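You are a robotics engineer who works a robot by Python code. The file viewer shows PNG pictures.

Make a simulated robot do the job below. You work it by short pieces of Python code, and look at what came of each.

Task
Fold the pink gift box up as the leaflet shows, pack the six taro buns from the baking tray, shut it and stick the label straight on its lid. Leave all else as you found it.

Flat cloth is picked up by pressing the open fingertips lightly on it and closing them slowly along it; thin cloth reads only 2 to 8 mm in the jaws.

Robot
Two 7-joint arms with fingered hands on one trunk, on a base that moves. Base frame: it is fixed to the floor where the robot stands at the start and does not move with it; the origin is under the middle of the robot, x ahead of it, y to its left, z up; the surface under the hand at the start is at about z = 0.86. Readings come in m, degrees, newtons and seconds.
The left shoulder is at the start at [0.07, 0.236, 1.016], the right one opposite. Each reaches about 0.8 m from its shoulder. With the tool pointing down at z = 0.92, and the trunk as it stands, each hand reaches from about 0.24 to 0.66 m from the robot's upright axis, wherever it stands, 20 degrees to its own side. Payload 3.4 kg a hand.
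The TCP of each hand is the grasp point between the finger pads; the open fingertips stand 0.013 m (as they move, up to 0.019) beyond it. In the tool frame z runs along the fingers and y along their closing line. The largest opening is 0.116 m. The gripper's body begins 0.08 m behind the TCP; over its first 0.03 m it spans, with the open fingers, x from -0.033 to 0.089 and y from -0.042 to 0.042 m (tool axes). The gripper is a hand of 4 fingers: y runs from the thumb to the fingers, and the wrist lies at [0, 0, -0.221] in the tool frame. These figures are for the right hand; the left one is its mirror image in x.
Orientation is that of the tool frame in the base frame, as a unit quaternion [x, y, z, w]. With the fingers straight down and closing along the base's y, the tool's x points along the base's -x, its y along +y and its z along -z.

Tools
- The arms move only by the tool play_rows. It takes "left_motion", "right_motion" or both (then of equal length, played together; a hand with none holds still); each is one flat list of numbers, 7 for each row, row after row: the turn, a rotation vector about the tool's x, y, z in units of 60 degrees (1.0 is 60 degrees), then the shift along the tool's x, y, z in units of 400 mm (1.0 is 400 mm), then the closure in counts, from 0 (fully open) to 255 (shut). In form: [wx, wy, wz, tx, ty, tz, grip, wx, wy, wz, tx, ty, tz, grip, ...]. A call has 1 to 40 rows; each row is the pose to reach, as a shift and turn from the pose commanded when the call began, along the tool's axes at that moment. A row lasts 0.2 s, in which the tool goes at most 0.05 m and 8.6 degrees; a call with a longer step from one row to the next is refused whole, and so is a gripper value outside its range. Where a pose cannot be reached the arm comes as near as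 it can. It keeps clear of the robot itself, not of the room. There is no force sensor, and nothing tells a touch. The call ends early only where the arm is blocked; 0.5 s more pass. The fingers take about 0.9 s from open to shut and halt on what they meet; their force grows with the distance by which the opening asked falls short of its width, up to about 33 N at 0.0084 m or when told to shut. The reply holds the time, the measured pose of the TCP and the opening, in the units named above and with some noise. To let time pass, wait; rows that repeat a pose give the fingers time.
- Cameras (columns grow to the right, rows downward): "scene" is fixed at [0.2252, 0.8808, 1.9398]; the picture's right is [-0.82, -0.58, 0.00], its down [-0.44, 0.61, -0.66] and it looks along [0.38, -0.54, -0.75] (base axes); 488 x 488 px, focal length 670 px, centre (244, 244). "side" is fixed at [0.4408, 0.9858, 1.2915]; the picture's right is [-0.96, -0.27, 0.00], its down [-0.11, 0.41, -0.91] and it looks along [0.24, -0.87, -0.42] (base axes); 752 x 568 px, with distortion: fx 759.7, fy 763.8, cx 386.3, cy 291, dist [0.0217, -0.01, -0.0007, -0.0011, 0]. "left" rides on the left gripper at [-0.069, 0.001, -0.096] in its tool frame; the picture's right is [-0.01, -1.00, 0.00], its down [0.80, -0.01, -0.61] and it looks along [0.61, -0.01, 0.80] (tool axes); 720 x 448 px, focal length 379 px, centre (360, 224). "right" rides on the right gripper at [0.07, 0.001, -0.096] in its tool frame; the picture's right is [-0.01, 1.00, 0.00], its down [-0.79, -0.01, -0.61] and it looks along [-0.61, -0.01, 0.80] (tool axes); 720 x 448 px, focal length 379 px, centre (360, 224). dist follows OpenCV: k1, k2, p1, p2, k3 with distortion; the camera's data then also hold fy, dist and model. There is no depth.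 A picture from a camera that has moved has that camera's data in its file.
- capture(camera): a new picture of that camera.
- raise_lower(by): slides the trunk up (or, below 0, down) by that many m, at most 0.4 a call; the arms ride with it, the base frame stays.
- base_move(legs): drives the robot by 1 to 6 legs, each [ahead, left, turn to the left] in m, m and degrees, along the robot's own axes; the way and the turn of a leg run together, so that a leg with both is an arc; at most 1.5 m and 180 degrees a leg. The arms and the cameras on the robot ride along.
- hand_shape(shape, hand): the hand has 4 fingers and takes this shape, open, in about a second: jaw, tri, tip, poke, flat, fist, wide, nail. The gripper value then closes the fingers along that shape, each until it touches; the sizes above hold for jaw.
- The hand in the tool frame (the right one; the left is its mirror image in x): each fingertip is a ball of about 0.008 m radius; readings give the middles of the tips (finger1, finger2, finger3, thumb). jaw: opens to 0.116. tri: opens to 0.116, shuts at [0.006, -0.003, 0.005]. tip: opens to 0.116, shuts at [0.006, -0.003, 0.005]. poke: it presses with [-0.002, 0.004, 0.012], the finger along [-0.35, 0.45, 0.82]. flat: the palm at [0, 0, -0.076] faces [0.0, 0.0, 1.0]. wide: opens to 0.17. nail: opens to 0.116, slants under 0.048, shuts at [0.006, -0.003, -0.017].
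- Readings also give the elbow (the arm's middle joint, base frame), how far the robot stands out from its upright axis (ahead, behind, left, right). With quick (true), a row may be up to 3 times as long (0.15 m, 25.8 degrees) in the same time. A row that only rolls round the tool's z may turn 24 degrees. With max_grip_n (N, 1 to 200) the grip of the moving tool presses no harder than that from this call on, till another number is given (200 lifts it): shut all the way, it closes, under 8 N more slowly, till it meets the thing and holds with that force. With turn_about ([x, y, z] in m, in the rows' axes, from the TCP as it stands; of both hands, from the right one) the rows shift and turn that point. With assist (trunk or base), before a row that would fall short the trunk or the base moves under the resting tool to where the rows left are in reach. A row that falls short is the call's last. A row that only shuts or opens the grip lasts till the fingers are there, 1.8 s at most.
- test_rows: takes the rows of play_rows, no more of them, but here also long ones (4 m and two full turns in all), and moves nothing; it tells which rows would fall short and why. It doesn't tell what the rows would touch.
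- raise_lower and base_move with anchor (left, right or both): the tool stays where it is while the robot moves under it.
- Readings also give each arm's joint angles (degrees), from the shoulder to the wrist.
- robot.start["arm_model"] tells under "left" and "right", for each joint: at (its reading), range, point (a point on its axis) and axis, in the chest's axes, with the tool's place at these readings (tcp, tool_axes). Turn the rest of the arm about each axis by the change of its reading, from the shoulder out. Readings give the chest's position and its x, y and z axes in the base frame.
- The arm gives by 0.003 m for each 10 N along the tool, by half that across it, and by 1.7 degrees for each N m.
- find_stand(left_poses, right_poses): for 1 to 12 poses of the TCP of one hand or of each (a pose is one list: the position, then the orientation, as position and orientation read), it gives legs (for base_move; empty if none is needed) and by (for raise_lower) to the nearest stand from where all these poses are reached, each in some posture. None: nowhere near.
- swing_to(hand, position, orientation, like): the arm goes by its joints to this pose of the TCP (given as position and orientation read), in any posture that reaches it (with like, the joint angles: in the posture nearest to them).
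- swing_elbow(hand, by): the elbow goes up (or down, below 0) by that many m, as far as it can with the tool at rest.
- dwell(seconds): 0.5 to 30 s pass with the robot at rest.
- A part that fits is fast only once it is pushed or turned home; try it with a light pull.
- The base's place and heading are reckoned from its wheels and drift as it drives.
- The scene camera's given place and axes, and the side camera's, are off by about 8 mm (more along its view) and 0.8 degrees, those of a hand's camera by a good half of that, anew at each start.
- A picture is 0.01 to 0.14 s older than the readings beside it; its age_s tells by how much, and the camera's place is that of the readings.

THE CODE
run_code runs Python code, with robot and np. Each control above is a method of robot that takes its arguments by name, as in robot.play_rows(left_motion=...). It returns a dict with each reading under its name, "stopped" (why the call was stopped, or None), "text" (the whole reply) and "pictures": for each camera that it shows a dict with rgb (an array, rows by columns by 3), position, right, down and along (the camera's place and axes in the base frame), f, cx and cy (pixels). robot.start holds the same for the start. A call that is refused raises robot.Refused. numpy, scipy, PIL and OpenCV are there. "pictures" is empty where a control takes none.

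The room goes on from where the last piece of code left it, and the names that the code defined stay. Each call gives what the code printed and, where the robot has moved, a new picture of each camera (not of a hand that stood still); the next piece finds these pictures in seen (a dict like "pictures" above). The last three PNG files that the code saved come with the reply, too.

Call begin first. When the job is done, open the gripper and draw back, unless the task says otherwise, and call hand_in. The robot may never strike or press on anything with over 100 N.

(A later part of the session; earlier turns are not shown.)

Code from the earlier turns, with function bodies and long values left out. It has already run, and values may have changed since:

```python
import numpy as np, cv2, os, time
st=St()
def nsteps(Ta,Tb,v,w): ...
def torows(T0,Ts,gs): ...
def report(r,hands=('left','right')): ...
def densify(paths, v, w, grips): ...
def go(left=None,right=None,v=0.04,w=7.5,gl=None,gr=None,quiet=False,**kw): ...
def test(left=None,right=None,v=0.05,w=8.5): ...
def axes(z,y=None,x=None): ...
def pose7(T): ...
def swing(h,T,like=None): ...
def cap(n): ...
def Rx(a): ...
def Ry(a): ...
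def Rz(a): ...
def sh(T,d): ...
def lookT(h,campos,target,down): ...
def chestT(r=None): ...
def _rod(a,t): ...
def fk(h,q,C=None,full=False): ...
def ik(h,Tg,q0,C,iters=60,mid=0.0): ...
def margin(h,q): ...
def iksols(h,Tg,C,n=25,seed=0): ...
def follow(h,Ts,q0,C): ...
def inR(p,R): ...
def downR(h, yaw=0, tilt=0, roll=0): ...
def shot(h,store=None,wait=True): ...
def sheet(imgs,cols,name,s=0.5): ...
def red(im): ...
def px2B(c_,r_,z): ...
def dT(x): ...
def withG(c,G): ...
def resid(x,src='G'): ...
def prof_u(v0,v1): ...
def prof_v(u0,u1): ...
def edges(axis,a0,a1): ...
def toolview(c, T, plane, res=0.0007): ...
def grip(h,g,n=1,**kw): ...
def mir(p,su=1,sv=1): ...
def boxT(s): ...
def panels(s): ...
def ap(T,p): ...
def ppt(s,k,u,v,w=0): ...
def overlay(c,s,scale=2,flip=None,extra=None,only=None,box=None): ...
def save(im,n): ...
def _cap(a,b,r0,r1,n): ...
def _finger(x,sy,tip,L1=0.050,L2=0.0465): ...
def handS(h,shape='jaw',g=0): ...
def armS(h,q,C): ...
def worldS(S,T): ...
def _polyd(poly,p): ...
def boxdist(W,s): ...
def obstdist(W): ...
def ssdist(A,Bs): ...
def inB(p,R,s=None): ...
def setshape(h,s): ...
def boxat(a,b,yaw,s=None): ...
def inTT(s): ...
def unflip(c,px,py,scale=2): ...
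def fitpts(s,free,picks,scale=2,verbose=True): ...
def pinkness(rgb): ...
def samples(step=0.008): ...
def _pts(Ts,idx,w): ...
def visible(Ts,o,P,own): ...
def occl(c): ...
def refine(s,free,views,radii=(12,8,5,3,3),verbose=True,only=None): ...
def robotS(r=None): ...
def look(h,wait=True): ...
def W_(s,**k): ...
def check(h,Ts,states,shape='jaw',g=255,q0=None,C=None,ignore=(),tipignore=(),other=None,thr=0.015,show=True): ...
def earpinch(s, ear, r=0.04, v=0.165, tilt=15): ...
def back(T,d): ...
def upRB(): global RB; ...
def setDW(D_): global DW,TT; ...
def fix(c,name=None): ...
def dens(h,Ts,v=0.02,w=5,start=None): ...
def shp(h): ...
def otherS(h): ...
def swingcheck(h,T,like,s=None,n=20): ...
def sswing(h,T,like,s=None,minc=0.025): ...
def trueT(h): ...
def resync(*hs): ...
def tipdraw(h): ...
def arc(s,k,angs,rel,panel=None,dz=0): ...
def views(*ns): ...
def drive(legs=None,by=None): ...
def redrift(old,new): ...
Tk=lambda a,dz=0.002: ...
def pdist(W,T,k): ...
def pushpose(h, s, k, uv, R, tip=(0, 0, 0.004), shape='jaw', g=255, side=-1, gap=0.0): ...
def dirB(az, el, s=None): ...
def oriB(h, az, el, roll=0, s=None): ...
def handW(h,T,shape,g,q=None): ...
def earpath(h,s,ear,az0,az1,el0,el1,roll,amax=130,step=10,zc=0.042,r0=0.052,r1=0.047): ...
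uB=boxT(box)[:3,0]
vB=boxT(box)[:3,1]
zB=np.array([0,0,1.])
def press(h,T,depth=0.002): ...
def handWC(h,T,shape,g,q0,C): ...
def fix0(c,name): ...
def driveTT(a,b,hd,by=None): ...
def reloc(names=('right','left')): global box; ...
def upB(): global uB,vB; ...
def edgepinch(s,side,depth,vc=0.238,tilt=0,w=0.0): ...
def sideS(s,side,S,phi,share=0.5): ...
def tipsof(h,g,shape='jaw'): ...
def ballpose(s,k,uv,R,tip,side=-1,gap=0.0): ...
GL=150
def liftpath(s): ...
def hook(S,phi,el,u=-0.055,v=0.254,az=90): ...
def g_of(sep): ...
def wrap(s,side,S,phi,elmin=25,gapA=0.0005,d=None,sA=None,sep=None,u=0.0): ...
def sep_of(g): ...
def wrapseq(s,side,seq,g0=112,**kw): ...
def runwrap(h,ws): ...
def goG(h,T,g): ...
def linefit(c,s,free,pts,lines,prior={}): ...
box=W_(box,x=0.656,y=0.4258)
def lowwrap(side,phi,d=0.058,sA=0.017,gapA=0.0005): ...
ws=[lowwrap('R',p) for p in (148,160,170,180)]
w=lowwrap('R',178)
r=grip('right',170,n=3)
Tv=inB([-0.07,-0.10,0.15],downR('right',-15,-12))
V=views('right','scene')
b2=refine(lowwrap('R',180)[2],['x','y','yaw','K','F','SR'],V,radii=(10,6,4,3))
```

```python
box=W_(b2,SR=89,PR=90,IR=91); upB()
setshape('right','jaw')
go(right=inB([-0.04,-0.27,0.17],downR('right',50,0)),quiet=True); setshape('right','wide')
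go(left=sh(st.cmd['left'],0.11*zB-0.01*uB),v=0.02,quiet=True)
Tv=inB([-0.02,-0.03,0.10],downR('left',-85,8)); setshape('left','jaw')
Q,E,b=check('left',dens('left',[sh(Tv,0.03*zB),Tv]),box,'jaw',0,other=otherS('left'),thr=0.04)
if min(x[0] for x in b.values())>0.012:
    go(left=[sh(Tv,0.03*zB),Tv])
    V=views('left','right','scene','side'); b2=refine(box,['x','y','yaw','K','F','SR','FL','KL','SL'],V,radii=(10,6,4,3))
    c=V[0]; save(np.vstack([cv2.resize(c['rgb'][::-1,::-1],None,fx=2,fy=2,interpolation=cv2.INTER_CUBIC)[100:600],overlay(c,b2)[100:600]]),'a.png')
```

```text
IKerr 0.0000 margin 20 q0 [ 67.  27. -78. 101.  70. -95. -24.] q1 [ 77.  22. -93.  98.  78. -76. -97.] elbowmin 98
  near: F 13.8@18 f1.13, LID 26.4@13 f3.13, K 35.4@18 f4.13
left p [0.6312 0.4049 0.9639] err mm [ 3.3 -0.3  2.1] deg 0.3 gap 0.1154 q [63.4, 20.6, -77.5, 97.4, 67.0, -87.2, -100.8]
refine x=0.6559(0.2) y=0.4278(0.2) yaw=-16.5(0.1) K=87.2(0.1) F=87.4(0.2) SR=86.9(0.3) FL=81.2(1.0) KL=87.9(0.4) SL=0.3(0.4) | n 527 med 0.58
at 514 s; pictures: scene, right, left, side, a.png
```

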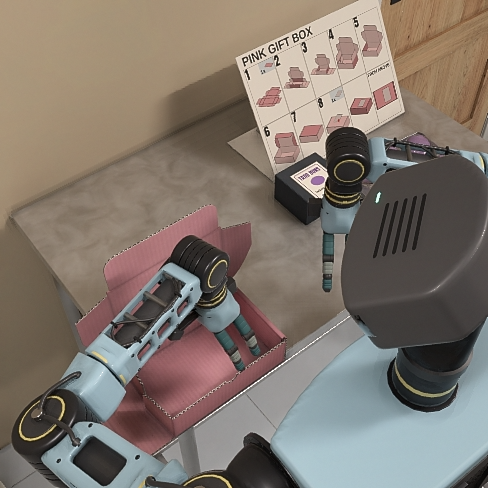

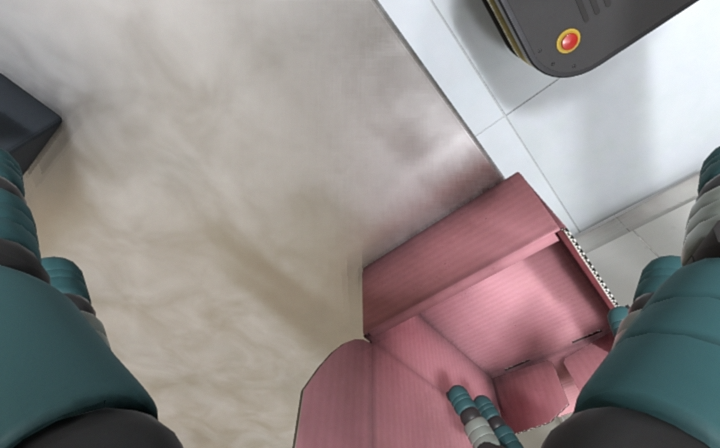

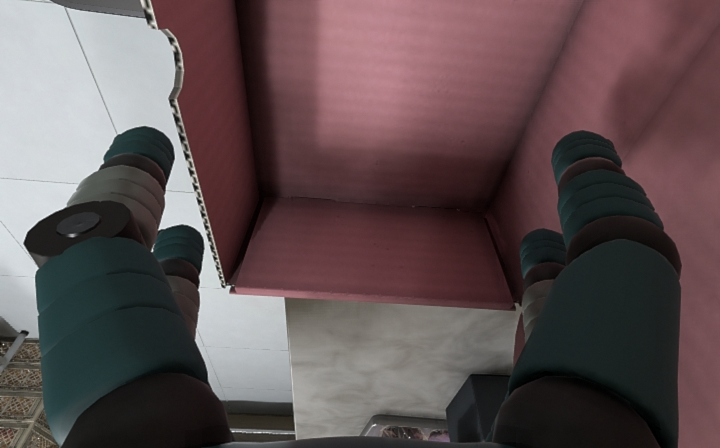

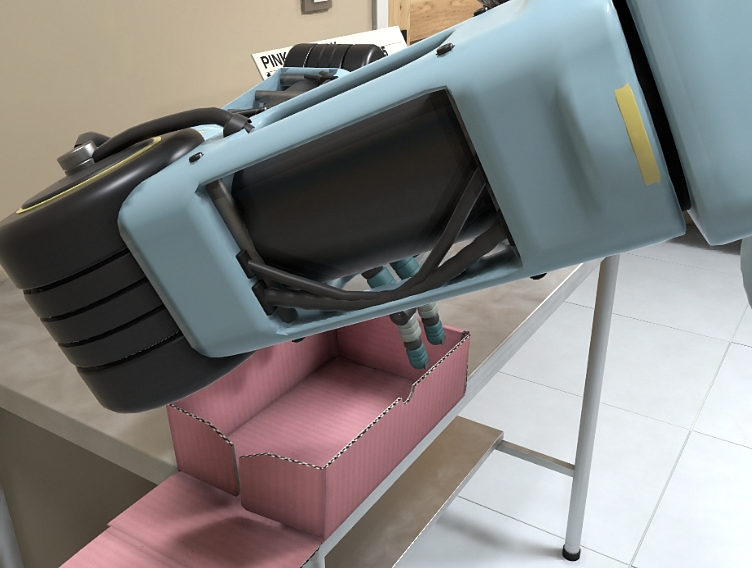

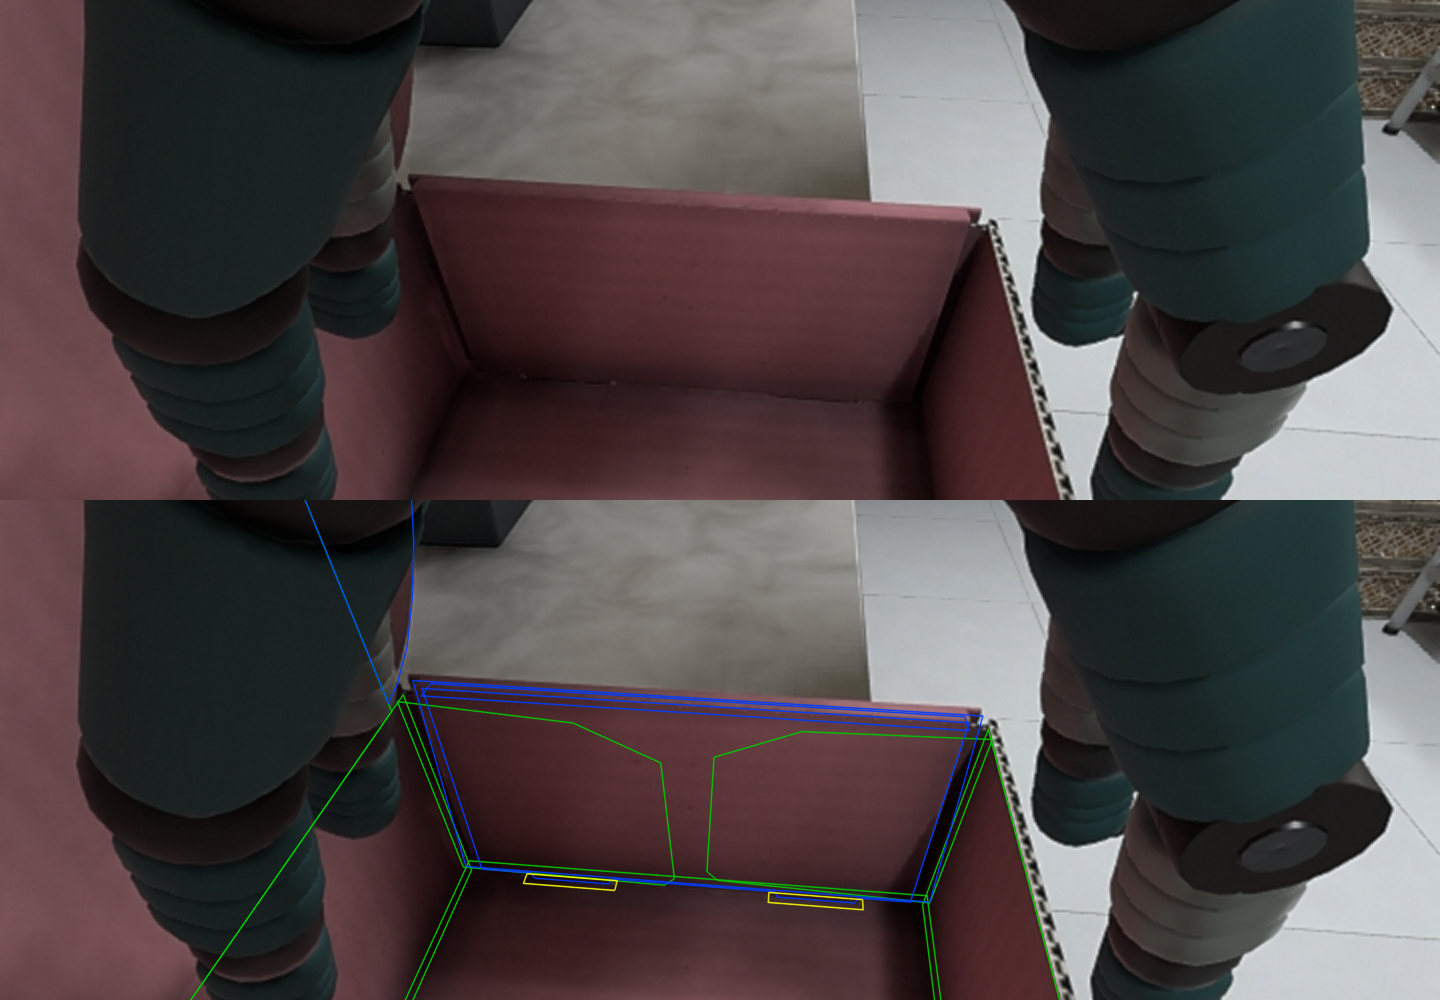

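```python
im=V[0]['rgb'][::-1,::-1][215:270,230:470].astype(np.float32); im=np.clip((im-im.mean((0,1)))*3+128,0,255).astype(np.uint8); save(cv2.resize(im,None,fx=5,fy=5,interpolation=cv2.INTER_CUBIC),'a.png')
box=W_(b2,SR=88,PR=90,IR=92,KR=90,FR=90,SL=0); upB()
go(left=[sh(st.cmd['left'],0.06*zB),inB([-0.05,0.30,0.24],downR('left',-70,10))],quiet=True)
go(right=sh(st.cmd['right'],0.07*zB),quiet=True)
drive(by=-0.11)
setshape('right','jaw'); grip('right',80)
ThR=inB([-0.005,-0.035,0.013],downR('right',0))
appR=[sh(ThR,0.12*zB-0.02*uB),sh(ThR,0.05*zB),sh(ThR,0.004*zB)]
check('right',dens('right',appR),box,'jaw',80,other=otherS('right'),thr=0.03)
def hookL(S,phi,el,az=-90,v=0.254):
    t=sideS(box,'L',S,phi); R=oriB('left',az,el,-90); tp=tipsof('left',GL); i=np.argsort(tp@R.T@panels(t)['IL'][:3,2])[:2]
    return ballpose(t,'IL',(0,v),R,tp[i].mean(0)),t
PL_=[hookL(S,phi,max(0,(S+phi)*0.62-5)) for S,phi in ((0,0),(5,4),(12,7),(20,9),(30,10),(40,11),(50,12),(60,12),(70,13),(78,13),(84,14),(88,16),(90,22),(90,28))]
pre=sh(PL_[0][0],-0.012*zB); up=sh(pre,0.05*vB+0.10*zB)
q,e=ik('left',up,[0,45,10,80,115,-85,-90],chestT()); print(np.round(q),e)
check('left',dens('left',[sh(pre,0.05*vB),pre],start=up),box,g=GL,q0=q,thr=0.03)
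check('left',[p[0] for p in PL_],[p[1] for p in PL_],g=GL,q0=q,other=handW('right',ThR,'jaw',80),thr=0.03,tipignore=['IL'])
swingcheck('left',up,q)
```

```text
chest in TT [-0.381 -0.123  1.171]
 IKerr 0.0000 margin 12 q0 [  79.   59.  -69.  117.   90. -103.  -81.] q1 [ 86.  18. -98.  92.  86. -81. -17.] elbowmin 92
  near: base 4.0@18 f1.13, table 7.0@18 f1.13, IR 16.9@18 f3.6, KR 18.4@18 f3.6, FR 18.4@18 f4.6, PR 18.5@17 f3.6, SR 23.4@18 f3.6
[  18.   44.    3.   62.  130. -110.  -90.] 5.372207140687968e-06
 IKerr 0.0001 margin 1 q0 [  19.   44.   -0.   58.  130. -110.  -95.] q1 [  19.   38.   -8.   52.  125. -105. -106.] elbowmin 33
  near: IL 12.0@6 f3.13
 IKerr 0.0000 margin 9 q0 [  18.   37.   -4.   55.  124. -106. -103.] q1 [ 75.  47. -66. 109.  96. -87. -28.] elbowmin 55
  near: IL_tip -0.0@9 f4.13, IL 4.6@0 f3.11, other 27.1@13 
swing left [  18.   44.    3.   62.  130. -110.  -90.] e 0.0000 IL 44@1.00, PL 102@1.00, DL 102@0.74, SL 108@1.00
at 524 s; pictures: scene, right, left, side, a.png
```

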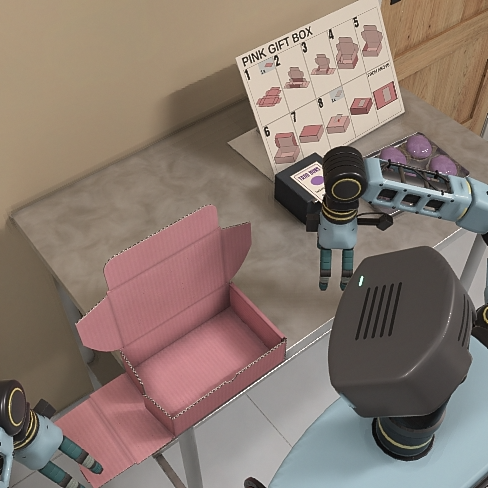

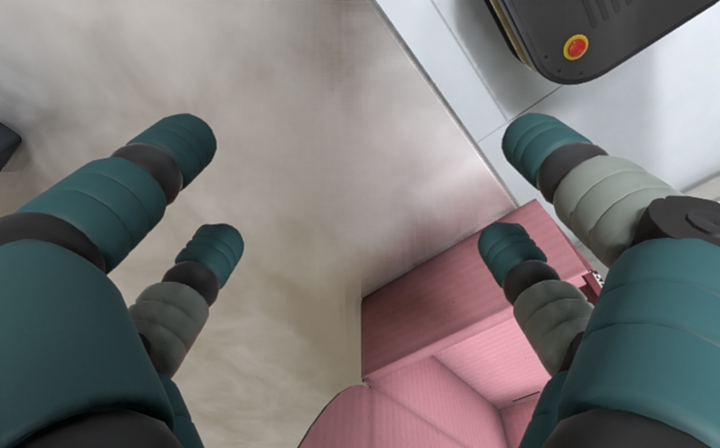

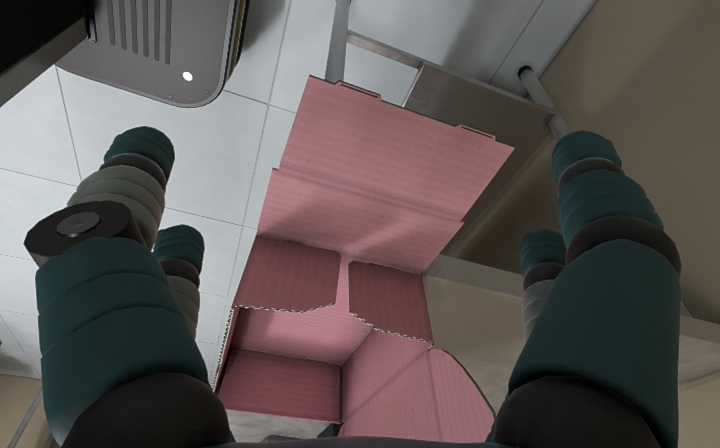

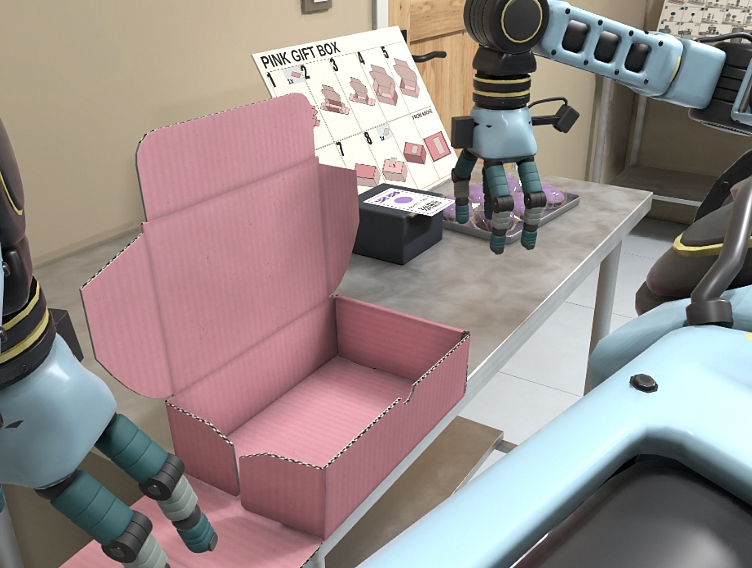

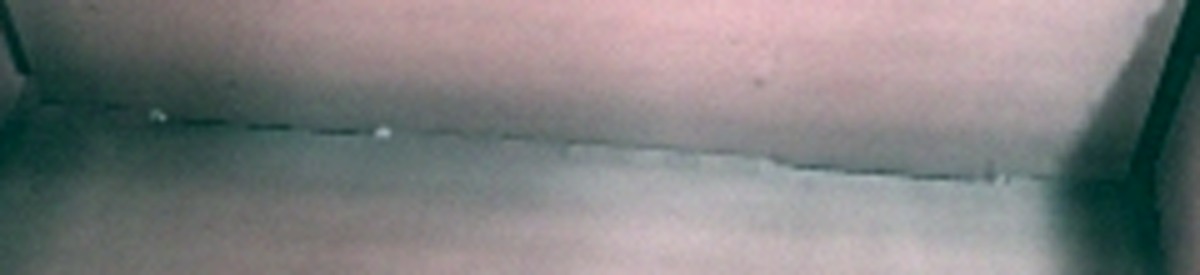

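```python
V=views('left','right','scene','side'); box=refine(box,['x','y','yaw','K','F','FL','KL','SL'],V,radii=(8,5,3)); upB()
ThR=inB([-0.005,-0.035,0.013],downR('right',0))
go(right=[sh(ThR,0.12*zB-0.02*uB),sh(ThR,0.05*zB),sh(ThR,0.004*zB)],quiet=True); press('right',ThR,0.0035)
grip('left',GL)
PL_=[hookL(S,phi,max(3,(S+phi)*0.62-5),az=min(-78,-78-12*(S-10)/35) if S<45 else -90) for S,phi in ((0,0),(5,4),(12,7),(20,9),(30,10),(40,11),(50,12),(60,12),(70,13),(78,13),(84,14),(88,16),(90,22),(90,26))]
pre=sh(PL_[0][0],-0.012*zB); up=sh(pre,0.05*vB+0.10*zB)
q,e=ik('left',up,[0,45,10,80,115,-85,-90],chestT())
sswing('left',up,q)
t=test(left=[sh(pre,0.05*vB),pre]+[p[0] for p in PL_]); print(t[:200])
if t.startswith('every'):
    go(left=[sh(pre,0.05*vB),pre],v=0.025,quiet=True); resync('left')
    go(left=[p[0] for p in PL_],v=0.008,w=3)
    V=views('left','scene'); b2=refine(PL_[-1][1],['x','y','yaw','K','F','SL'],V,radii=(10,6,4,3)); save(overlay(V[0],b2,1),'b.png')
    P2=[hookL(*a) for a in ((88,14,58),(78,10,52),(66,5,42),(54,0,32),(46,0,28))]
    go(left=[p[0] for p in P2],v=0.012,w=4)
    go(left=[sh(st.cmd['left'],0.04*vB),sh(st.cmd['left'],0.04*vB-0.09*uB+0.03*zB)],quiet=True)
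    V=views('left','scene','side'); b3=refine(sideS(b2,'L',59,-2),['x','y','yaw','K','F','SL','IL'],V,radii=(12,8,5,3)); save(overlay(V[0],b3),'a.png')
```

```text
refine x=0.6556(0.2) y=0.4284(0.2) yaw=-16.8(0.1) K=87.0(0.1) F=87.4(0.3) FL=82.5(1.7) KL=87.6(0.6) SL=-0.4(0.2) | n 482 med 0.54
resync right [ 0.9 -0.4 -1. ] 0.28
right p [0.64   0.3962 0.8754] err mm [-0.7 -0.2  4.1] deg 0.5 gap 0.0778 q [74.9, 19.1, -86.2, 93.5, 75.2, -89.4, -17.3]
swing left [  3.  44.  14.  78. 129. -96. -86.] e 0.0002 IL 73@1.00, DL 79@0.58, PL 112@0.84, SL 116@0.84
left p [0.7436 0.7227 0.9702] err mm [ 0.1 -0.1 -0.7] deg 0.3 gap 0.0471 q [2.1, 44.4, 14.4, 79.2, 129.4, -94.6, -86.2]
every row is in reach
left fingertips at the last pose, as now bent (base frame): [[0.652, 0.481, 1.015], [0.688, 0.47, 1.015], [0.705, 0.526, 0.99], [0.668, 0.537, 0.99]]
resync left [-1.3 -0.9 -0.6] 0.24
left p [0.6795 0.5054 1.0078] err mm [0.8 0.1 0.6] deg 0.5 gap 0.0486 q [55.2, 37.0, -40.1, 109.6, 83.1, -103.0, -29.3]
refine x=0.6554(0.4) y=0.4280(0.4) yaw=-16.5(0.1) K=87.1(0.1) F=87.8(0.5) SL=88.3(0.1) | n 274 med 0.53
left p [0.7179 0.6305 0.9783] err mm [ 1.7  0.7 -0.1] deg 0.3 gap 0.0482 q [16.4, 53.9, -6.6, 96.9, 116.4, -87.7, -72.1]
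refine x=0.6556(0.1) y=0.4279(0.2) yaw=-16.6(0.1) K=87.0(0.1) F=87.4(0.2) SL=61.4(0.4) IL=2.9(0.8) | n 753 med 0.66
at 551 s; pictures: scene, right, left, side, b.png, a.png
```

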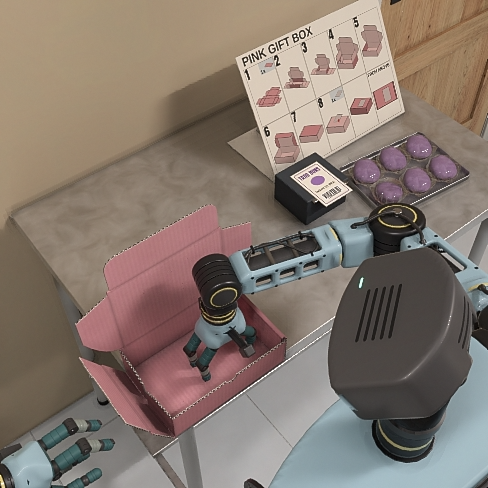

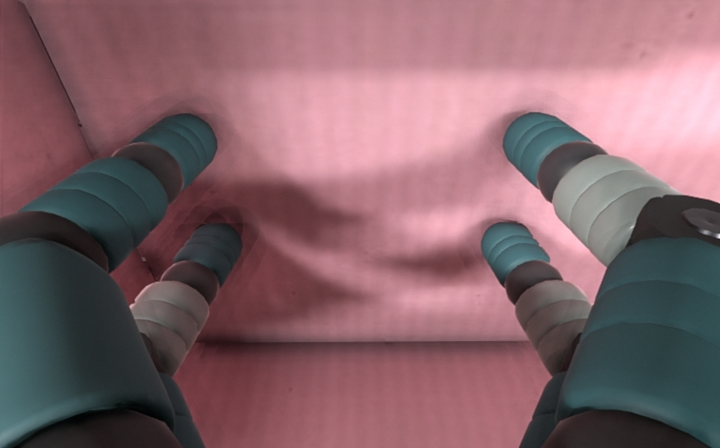

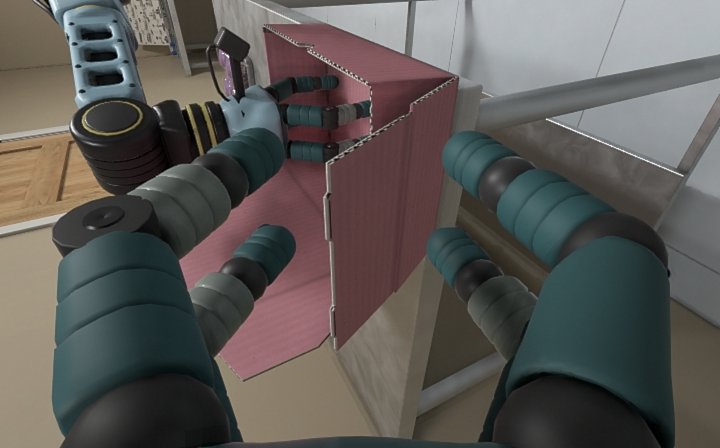

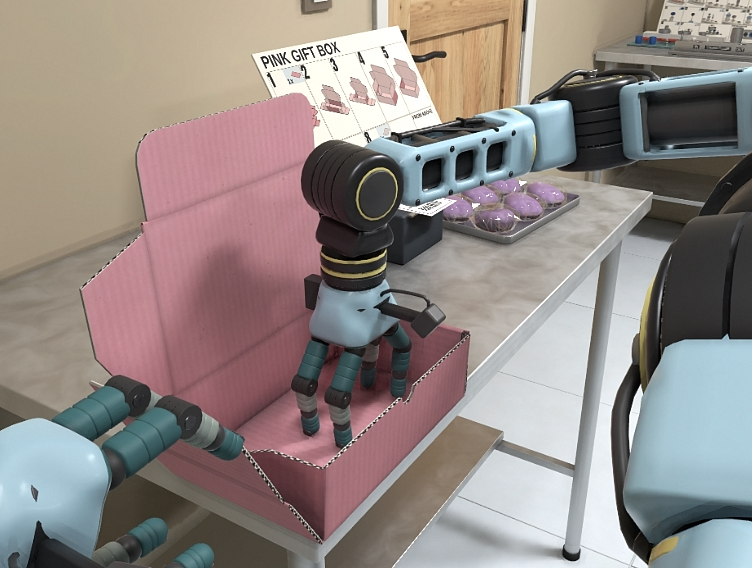

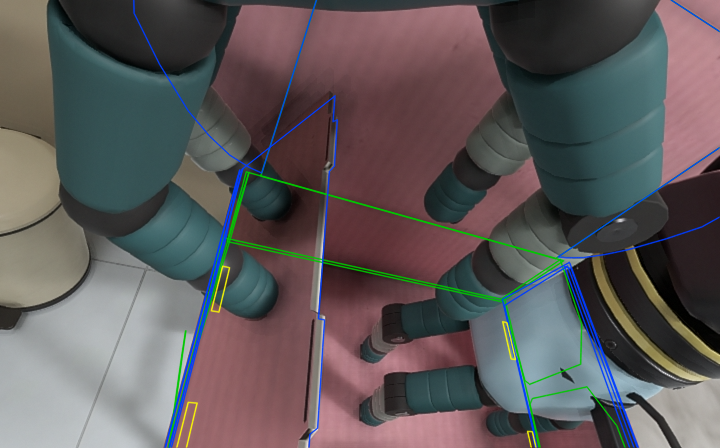

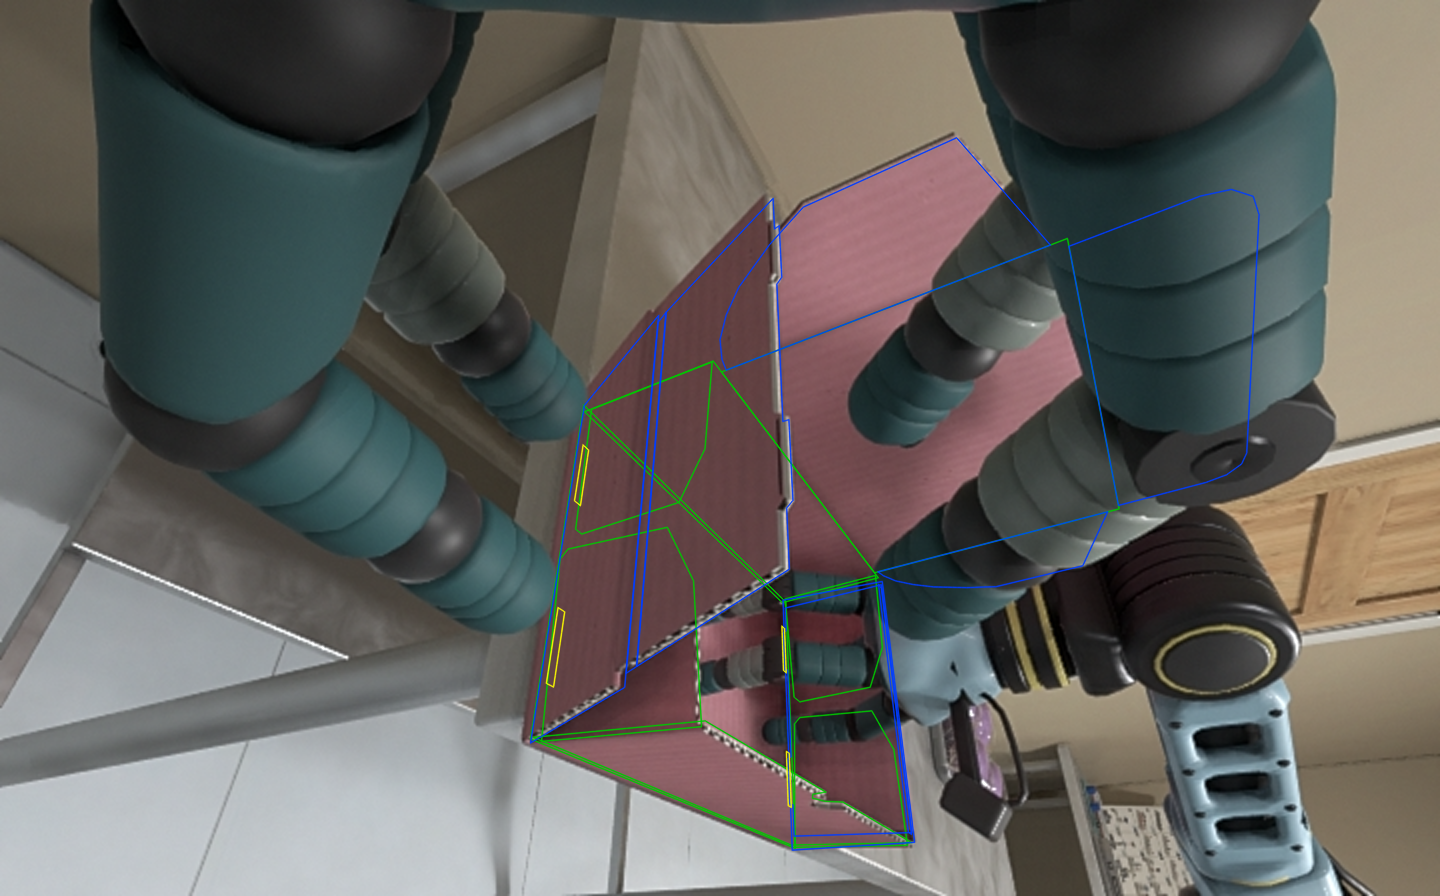

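```python
box=b3; upB()
seqL=[(57,0),(62,3),(68,7),(74,11),(80,13),(86,15),(90,20)]+[(90,p) for p in (30,40,50,60,70,80,90,100,110,120,130,140)]
WL=wrapseq(box,'L',seqL)
pre=sh(WL[0][0],0.015*vB-0.004*zB); app=[sh(pre,0.06*vB+0.02*zB-0.10*uB),sh(pre,0.03*vB),pre]
Q,E,_=check('left',dens('left',app),box,g=112,other=otherS('left'),thr=0.025)
check('left',[w[0] for w in WL],[w[2] for w in WL],g=[w[1] for w in WL],q0=Q[-1],other=otherS('left'),thr=0.025,tipignore=['IL','SL'])
print('inner wall vs holder',min(boxdist(otherS('left'),w[2])['IL'][0] for w in WL))
t=test(left=app+[w[0] for w in WL]+[lowwrap('L',p)[0] for p in (150,180)]); print(t[:200])
if t.startswith('every'):
    grip('left',112,max_grip_n=14)
    go(left=app,v=0.025,quiet=True); resync('left')
    go(left=[w[0] for w in WL[:11]],v=0.008,w=3)
    V=views('left','scene'); b2=refine(WL[10][2],['x','y','yaw','K','F','SL'],V,radii=(6,4,3)); save(overlay(V[0],b2,1),'b.png')
    runwrap('left',WL[11:])
    V=views('left','scene'); b2=refine(WL[-1][2],['x','y','yaw','K','F'],V,radii=(6,4,3)); save(overlay(V[0],b2),'a.png')
```

```text
IKerr 0.0000 margin 20 q0 [-18.  57.  27. 111. 124. -92. -74.] q1 [ 13.  52.  -9.  86. 118. -88. -85.] elbowmin 81
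  near: 
 IKerr 0.0000 margin 28 q0 [ 13.  52.  -9.  89. 117. -86. -83.] q1 [ 69.  46. -73. 108.  82. -87. -30.] elbowmin 89
  near: FL -4.6@14 f4.13, IL_tip -0.2@0 f1.13, SL_tip 0.5@17 f4.13, KL 0.9@17 f3.13, IL 2.8@0 f1.11, SL 8.1@18 f3.11, PL 19.5@14 f3.11
inner wall vs holder 0.01781595706933956
every row is in reach
left fingertips at the last pose, as now bent (base frame): [[0.663, 0.519, 0.874], [0.7, 0.508, 0.874], [0.718, 0.569, 0.879], [0.682, 0.58, 0.88]]
resync left [ 1.2  1.1 -1.8] 0.24
left p [0.6884 0.5369 0.9436] err mm [0.3 0.1 3.8] deg 0.3 gap 0.0641 q [20.7, 45.2, -18.4, 106.7, 98.6, -79.8, -59.1]
refine x=0.6555(0.4) y=0.4285(0.2) yaw=-16.7(0.1) K=87.0(0.1) F=87.7(0.4) SL=90.9(0.5) | n 271 med 0.41
g 112 want 40.2 y [ 41.   39.8 -40.6 -40.6] err [ 0.7 -0.   3.9] None
g 123 want 37.8 y [ 43.   42.5 -39.3 -38.9] err [-0.2  0.5  1.7] None
g 123 want 37.8 y [ 39.9  40.5 -39.3 -38.9] err [ 1.2 -1.4  3.1] None
g 137 want 34.6 y [ 36.   36.  -35.3 -34.5] err [0.3 0.3 2.3] None
g 137 want 34.6 y [ 36.   36.  -34.4 -34.5] err [ 0.6 -0.9  3.1] None
g 152 want 31.2 y [ 31.9  31.5 -31.2 -31.8] err [ 1.5 -0.7  4. ] None
g 162 want 29.0 y [ 29.8  29.6 -30.1 -29.7] err [ 0.2 -1.2  3.4] None
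g 173 want 26.5 y [ 28.   27.3 -26.8 -27.2] err [-1.1 -1.5  3.5] None
refine x=0.6552(0.4) y=0.4284(0.2) yaw=-16.8(0.1) K=87.0(0.1) F=88.0(0.5) | n 232 med 0.49
at 571 s; pictures: scene, right, left, side, b.png, a.png
```

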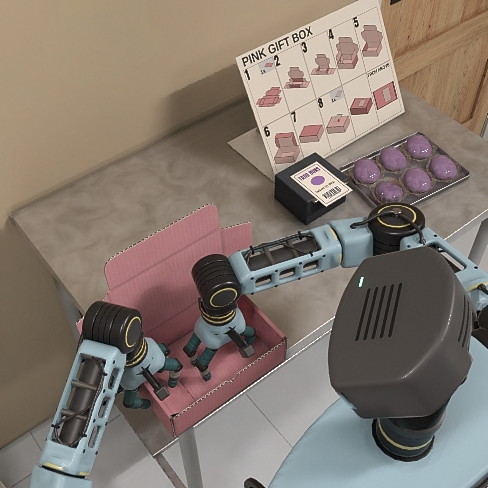

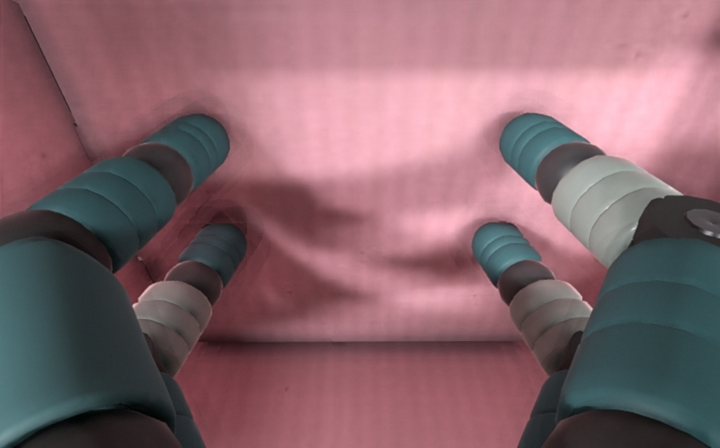

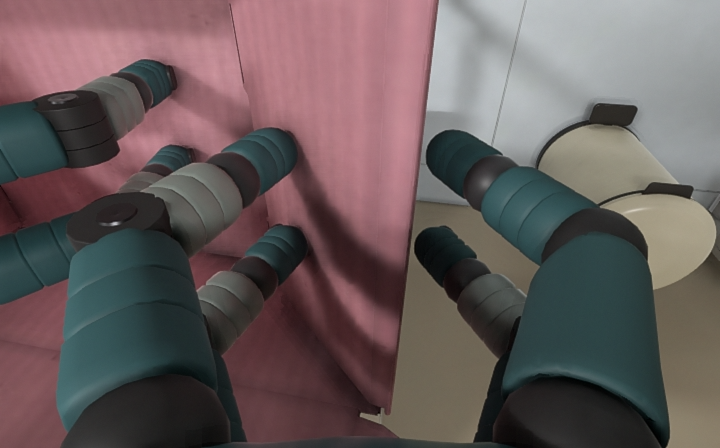

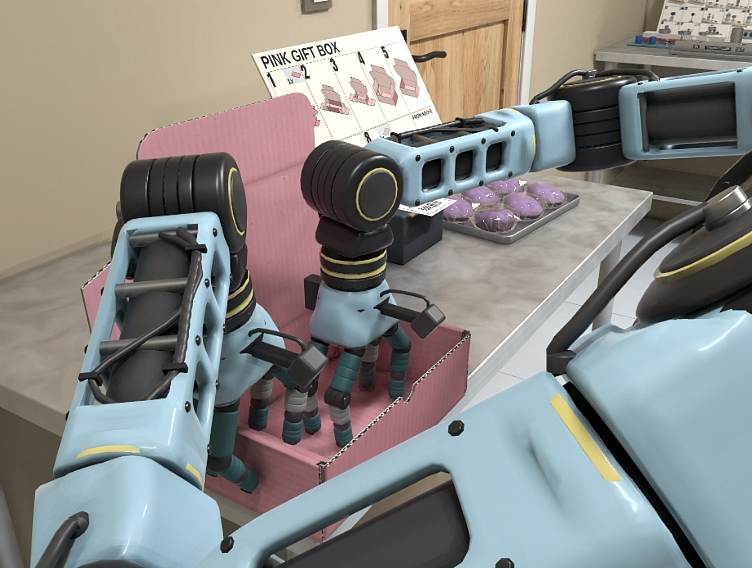

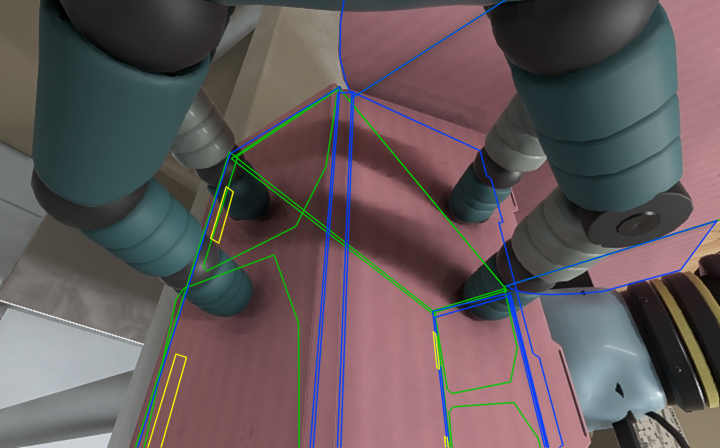

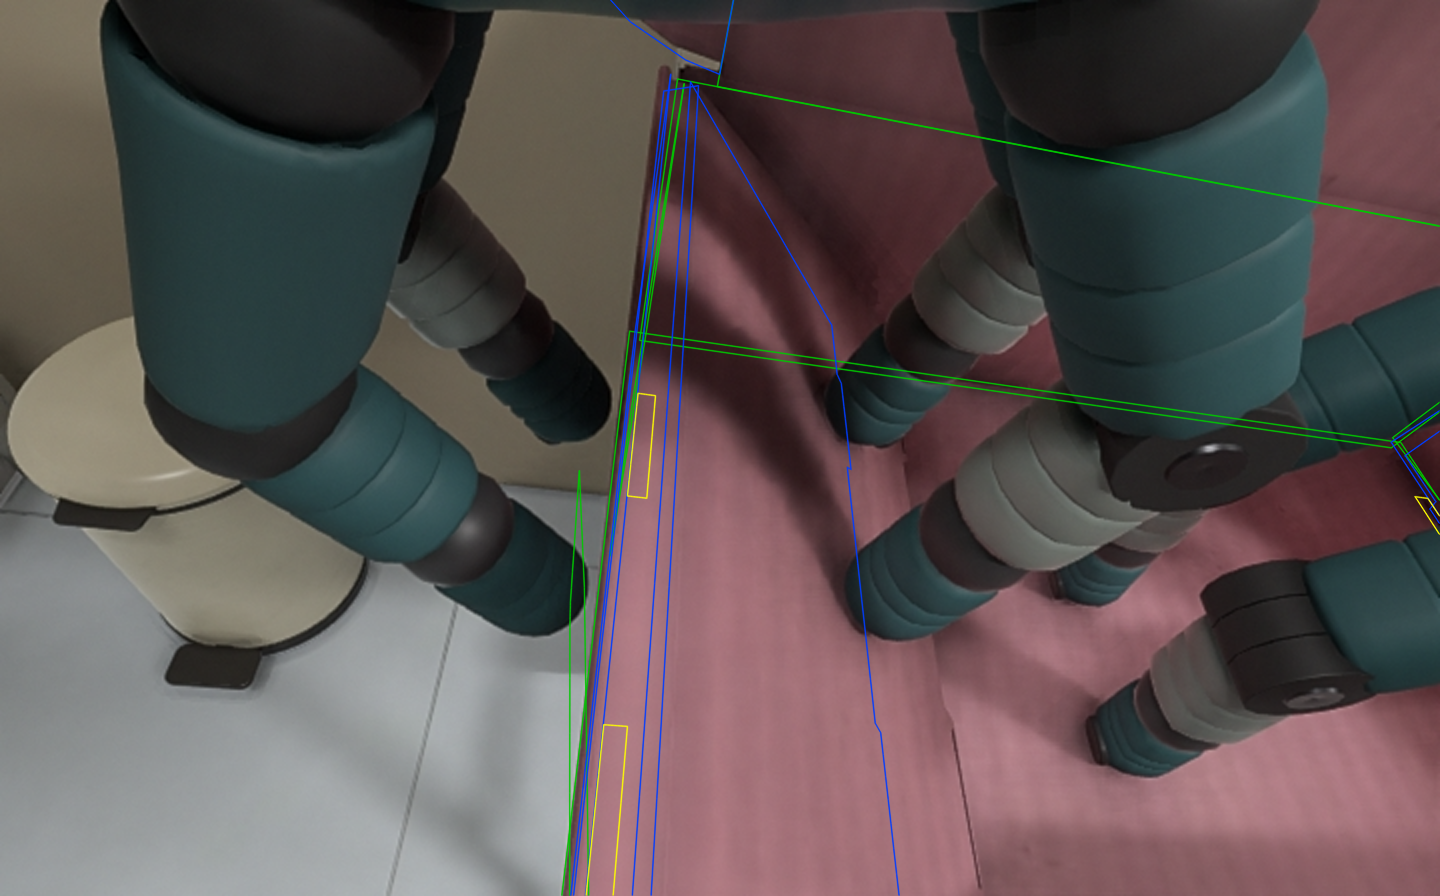

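```python
for ph in (148,158,166,173,178):
    w=lowwrap('L',ph); print(ph,np.round((np.linalg.inv(boxT(box))@w[0])[:3,3],4),np.round(w[1]),w[2:] if len(w)>2 else '')
print('now',np.round((np.linalg.inv(boxT(box))@st.cmd['left'])[:3,3],4),np.round((np.linalg.inv(boxT(box))@st.cmd['right'])[:3,3],4))
w=lowwrap('L',148); r=goG('left',w[0],round(w[1]))
print({k:v for k,v in st.last.items() if 'tip' in k or 'finger' in k})
V=views('left','right','side')
save(sheet([overlay(c,sideS(box,'L',88,145),1) for c in V[:2]]) if False else overlay(V[1],sideS(box,'L',88,145),2),'a.png')
save(overlay(V[0],sideS(box,'L',88,145),2),'b.png')
```

```text
148 [0.     0.1064 0.0272] 164.0 ({'x': np.float64(0.6555679782995599), 'y': np.float64(0.42790307380247233), 'yaw': np.float64(-16.63455051592512), 'F': np.float64(87.44518139719516), 'z': np.float64(0.8618010591354404), 'pitch': 0, 'roll': 0, 'FL': np.float64(82.54413318936825), 'FR': 90, 'K': np.float64(87.02395505183433), 'SL': 90, 'LID': 0, 'KL': np.float64(87.61483952165018), 'KR': 90, 'DR': 0, 'SR': 88, 'PR': 90, 'IR': 92, 'PL': 74.0, 'IL': 74.0}, np.float64(76.06408054496895))
158 [-0.     0.11   0.024] 184.0 ({'x': np.float64(0.6555679782995599), 'y': np.float64(0.42790307380247233), 'yaw': np.float64(-16.63455051592512), 'F': np.float64(87.44518139719516), 'z': np.float64(0.8618010591354404), 'pitch': 0, 'roll': 0, 'FL': np.float64(82.54413318936825), 'FR': 90, 'K': np.float64(87.02395505183433), 'SL': 90, 'LID': 0, 'KL': np.float64(87.61483952165018), 'KR': 90, 'DR': 0, 'SR': 88, 'PR': 90, 'IR': 92, 'PL': 79.0, 'IL': 79.0}, np.float64(81.46126887150518))
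166 [-0.      0.1133  0.0219] 201.0 ({'x': np.float64(0.6555679782995599), 'y': np.float64(0.42790307380247233), 'yaw': np.float64(-16.63455051592512), 'F': np.float64(87.44518139719516), 'z': np.float64(0.8618010591354404), 'pitch': 0, 'roll': 0, 'FL': np.float64(82.54413318936825), 'FR': 90, 'K': np.float64(87.02395505183433), 'SL': 90, 'LID': 0, 'KL': np.float64(87.61483952165018), 'KR': 90, 'DR': 0, 'SR': 88, 'PR': 90, 'IR': 92, 'PL': 83.0, 'IL': 83.0}, np.float64(85.91017182272252))
173 [-0.      0.1163  0.0205] 216.0 ({'x': np.float64(0.6555679782995599), 'y': np.float64(0.42790307380247233), 'yaw': np.float64(-16.63455051592512), 'F': np.float64(87.44518139719516), 'z': np.float64(0.8618010591354404), 'pitch': 0, 'roll': 0, 'FL': np.float64(82.54413318936825), 'FR': 90, 'K': np.float64(87.02395505183433), 'SL': 90, 'LID': 0, 'KL': np.float64(87.61483952165018), 'KR': 90, 'DR': 0, 'SR': 88, 'PR': 90, 'IR': 92, 'PL': 86.5, 'IL': 86.5}, np.float64(89.97018946979206))
178 [-0.      0.1185  0.0197] 227.0 ({'x': np.float64(0.6555679782995599), 'y': np.float64(0.42790307380247233), 'yaw': np.float64(-16.63455051592512), 'F': np.float64(87.44518139719516), 'z': np.float64(0.8618010591354404), 'pitch': 0, 'roll': 0, 'FL': np.float64(82.54413318936825), 'FR': 90, 'K': np.float64(87.02395505183433), 'SL': 90, 'LID': 0, 'KL': np.float64(87.61483952165018), 'KR': 90, 'DR': 0, 'SR': 88, 'PR': 90, 'IR': 92, 'PL': 89.0, 'IL': 89.0}, np.float64(93.03291227276341))
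now [0.     0.1078 0.0466] [-0.0052 -0.0345  0.0095]
g 164 want 28.5 y [ 29.1  28.2 -28.8 -29. ] z 4.7 err [-0.  -1.9  2.1] None
{'left_finger_gap': 0.0413, 'left_fingertips': [[-0.0192, 0.0291, 0.0047], [0.0198, 0.0282, 0.0049], [0.0192, -0.0288, 0.0046], [-0.0191, -0.029, 0.0046]], 'right_finger_gap': 0.0733, 'right_fingertips': [[0.0195, 0.0461, 0.0043], [-0.0185, 0.0449, 0.0053], [-0.0194, -0.0452, 0.0055], [0.0191, -0.0439, 0.0048]]}
at 573 s; pictures: scene, left, side, a.png, b.png
```

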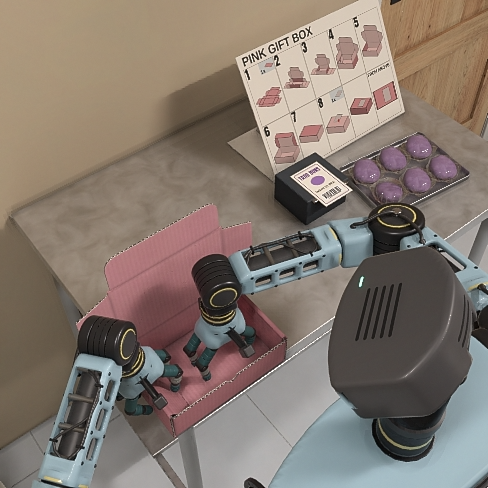

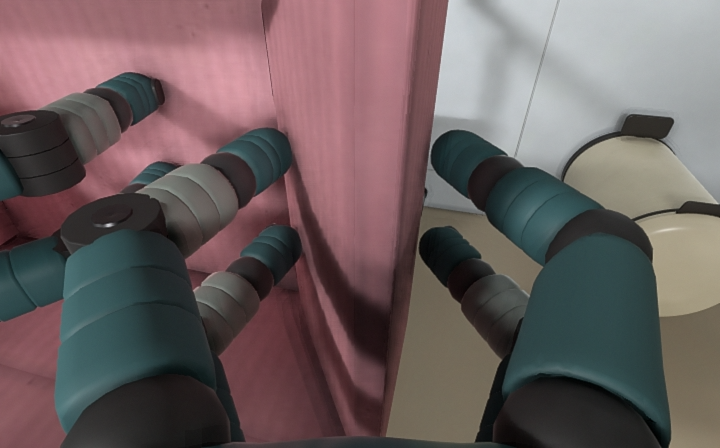

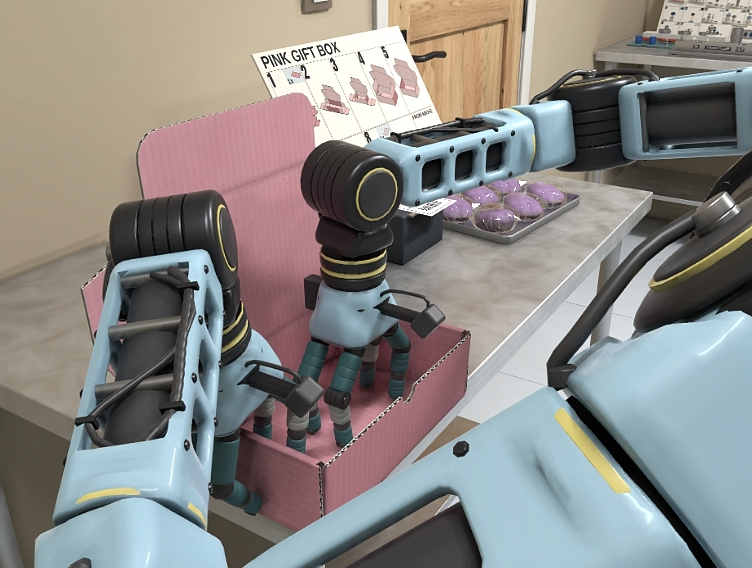

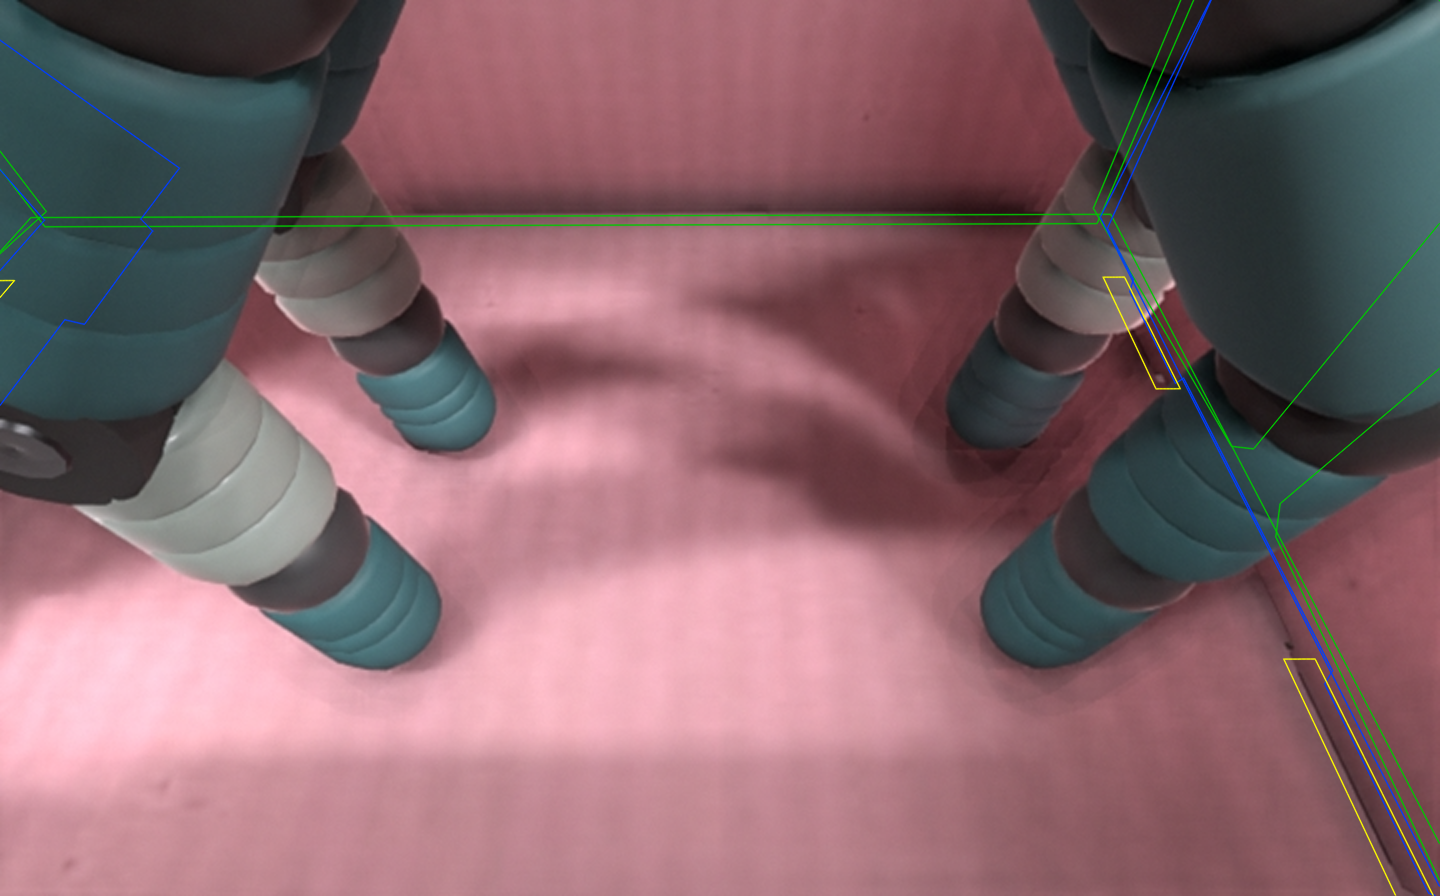

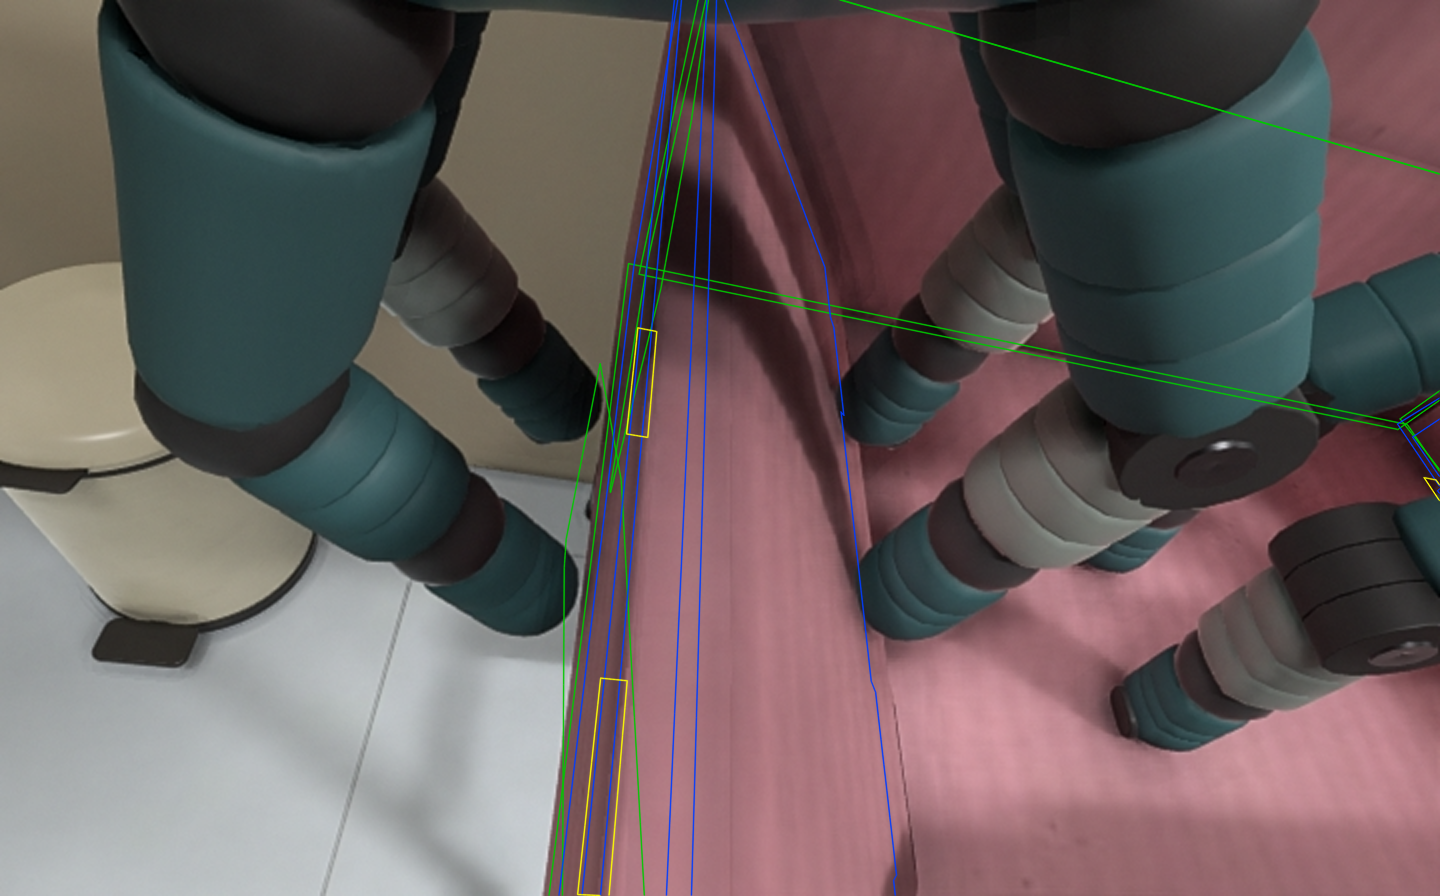

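```python
go(right=sh(st.cmd['right'],[0,0,0.004]),v=0.01,quiet=True)
w=lowwrap('L',158); r=goG('left',w[0],round(w[1]))
go(right=sh(st.cmd['right'],[0,0,0.002]),v=0.01,quiet=True)
w=lowwrap('L',166); r=goG('left',w[0],201)
V=views('left','right','side')
save(overlay(V[0],sideS(box,'L',89,166),2),'b.png')
```

```text
g 184 want 24.0 y [ 22.9  23.1 -21.9 -22.2] z 4.5 err [ 0.5 -1.2  3.2] None
g 201 want 20.2 y [ 17.5  17.7 -18.5 -19.3] z 2.9 err [0.2 0.  1.3] None
at 579 s; pictures: scene, right, left, side, b.png
```

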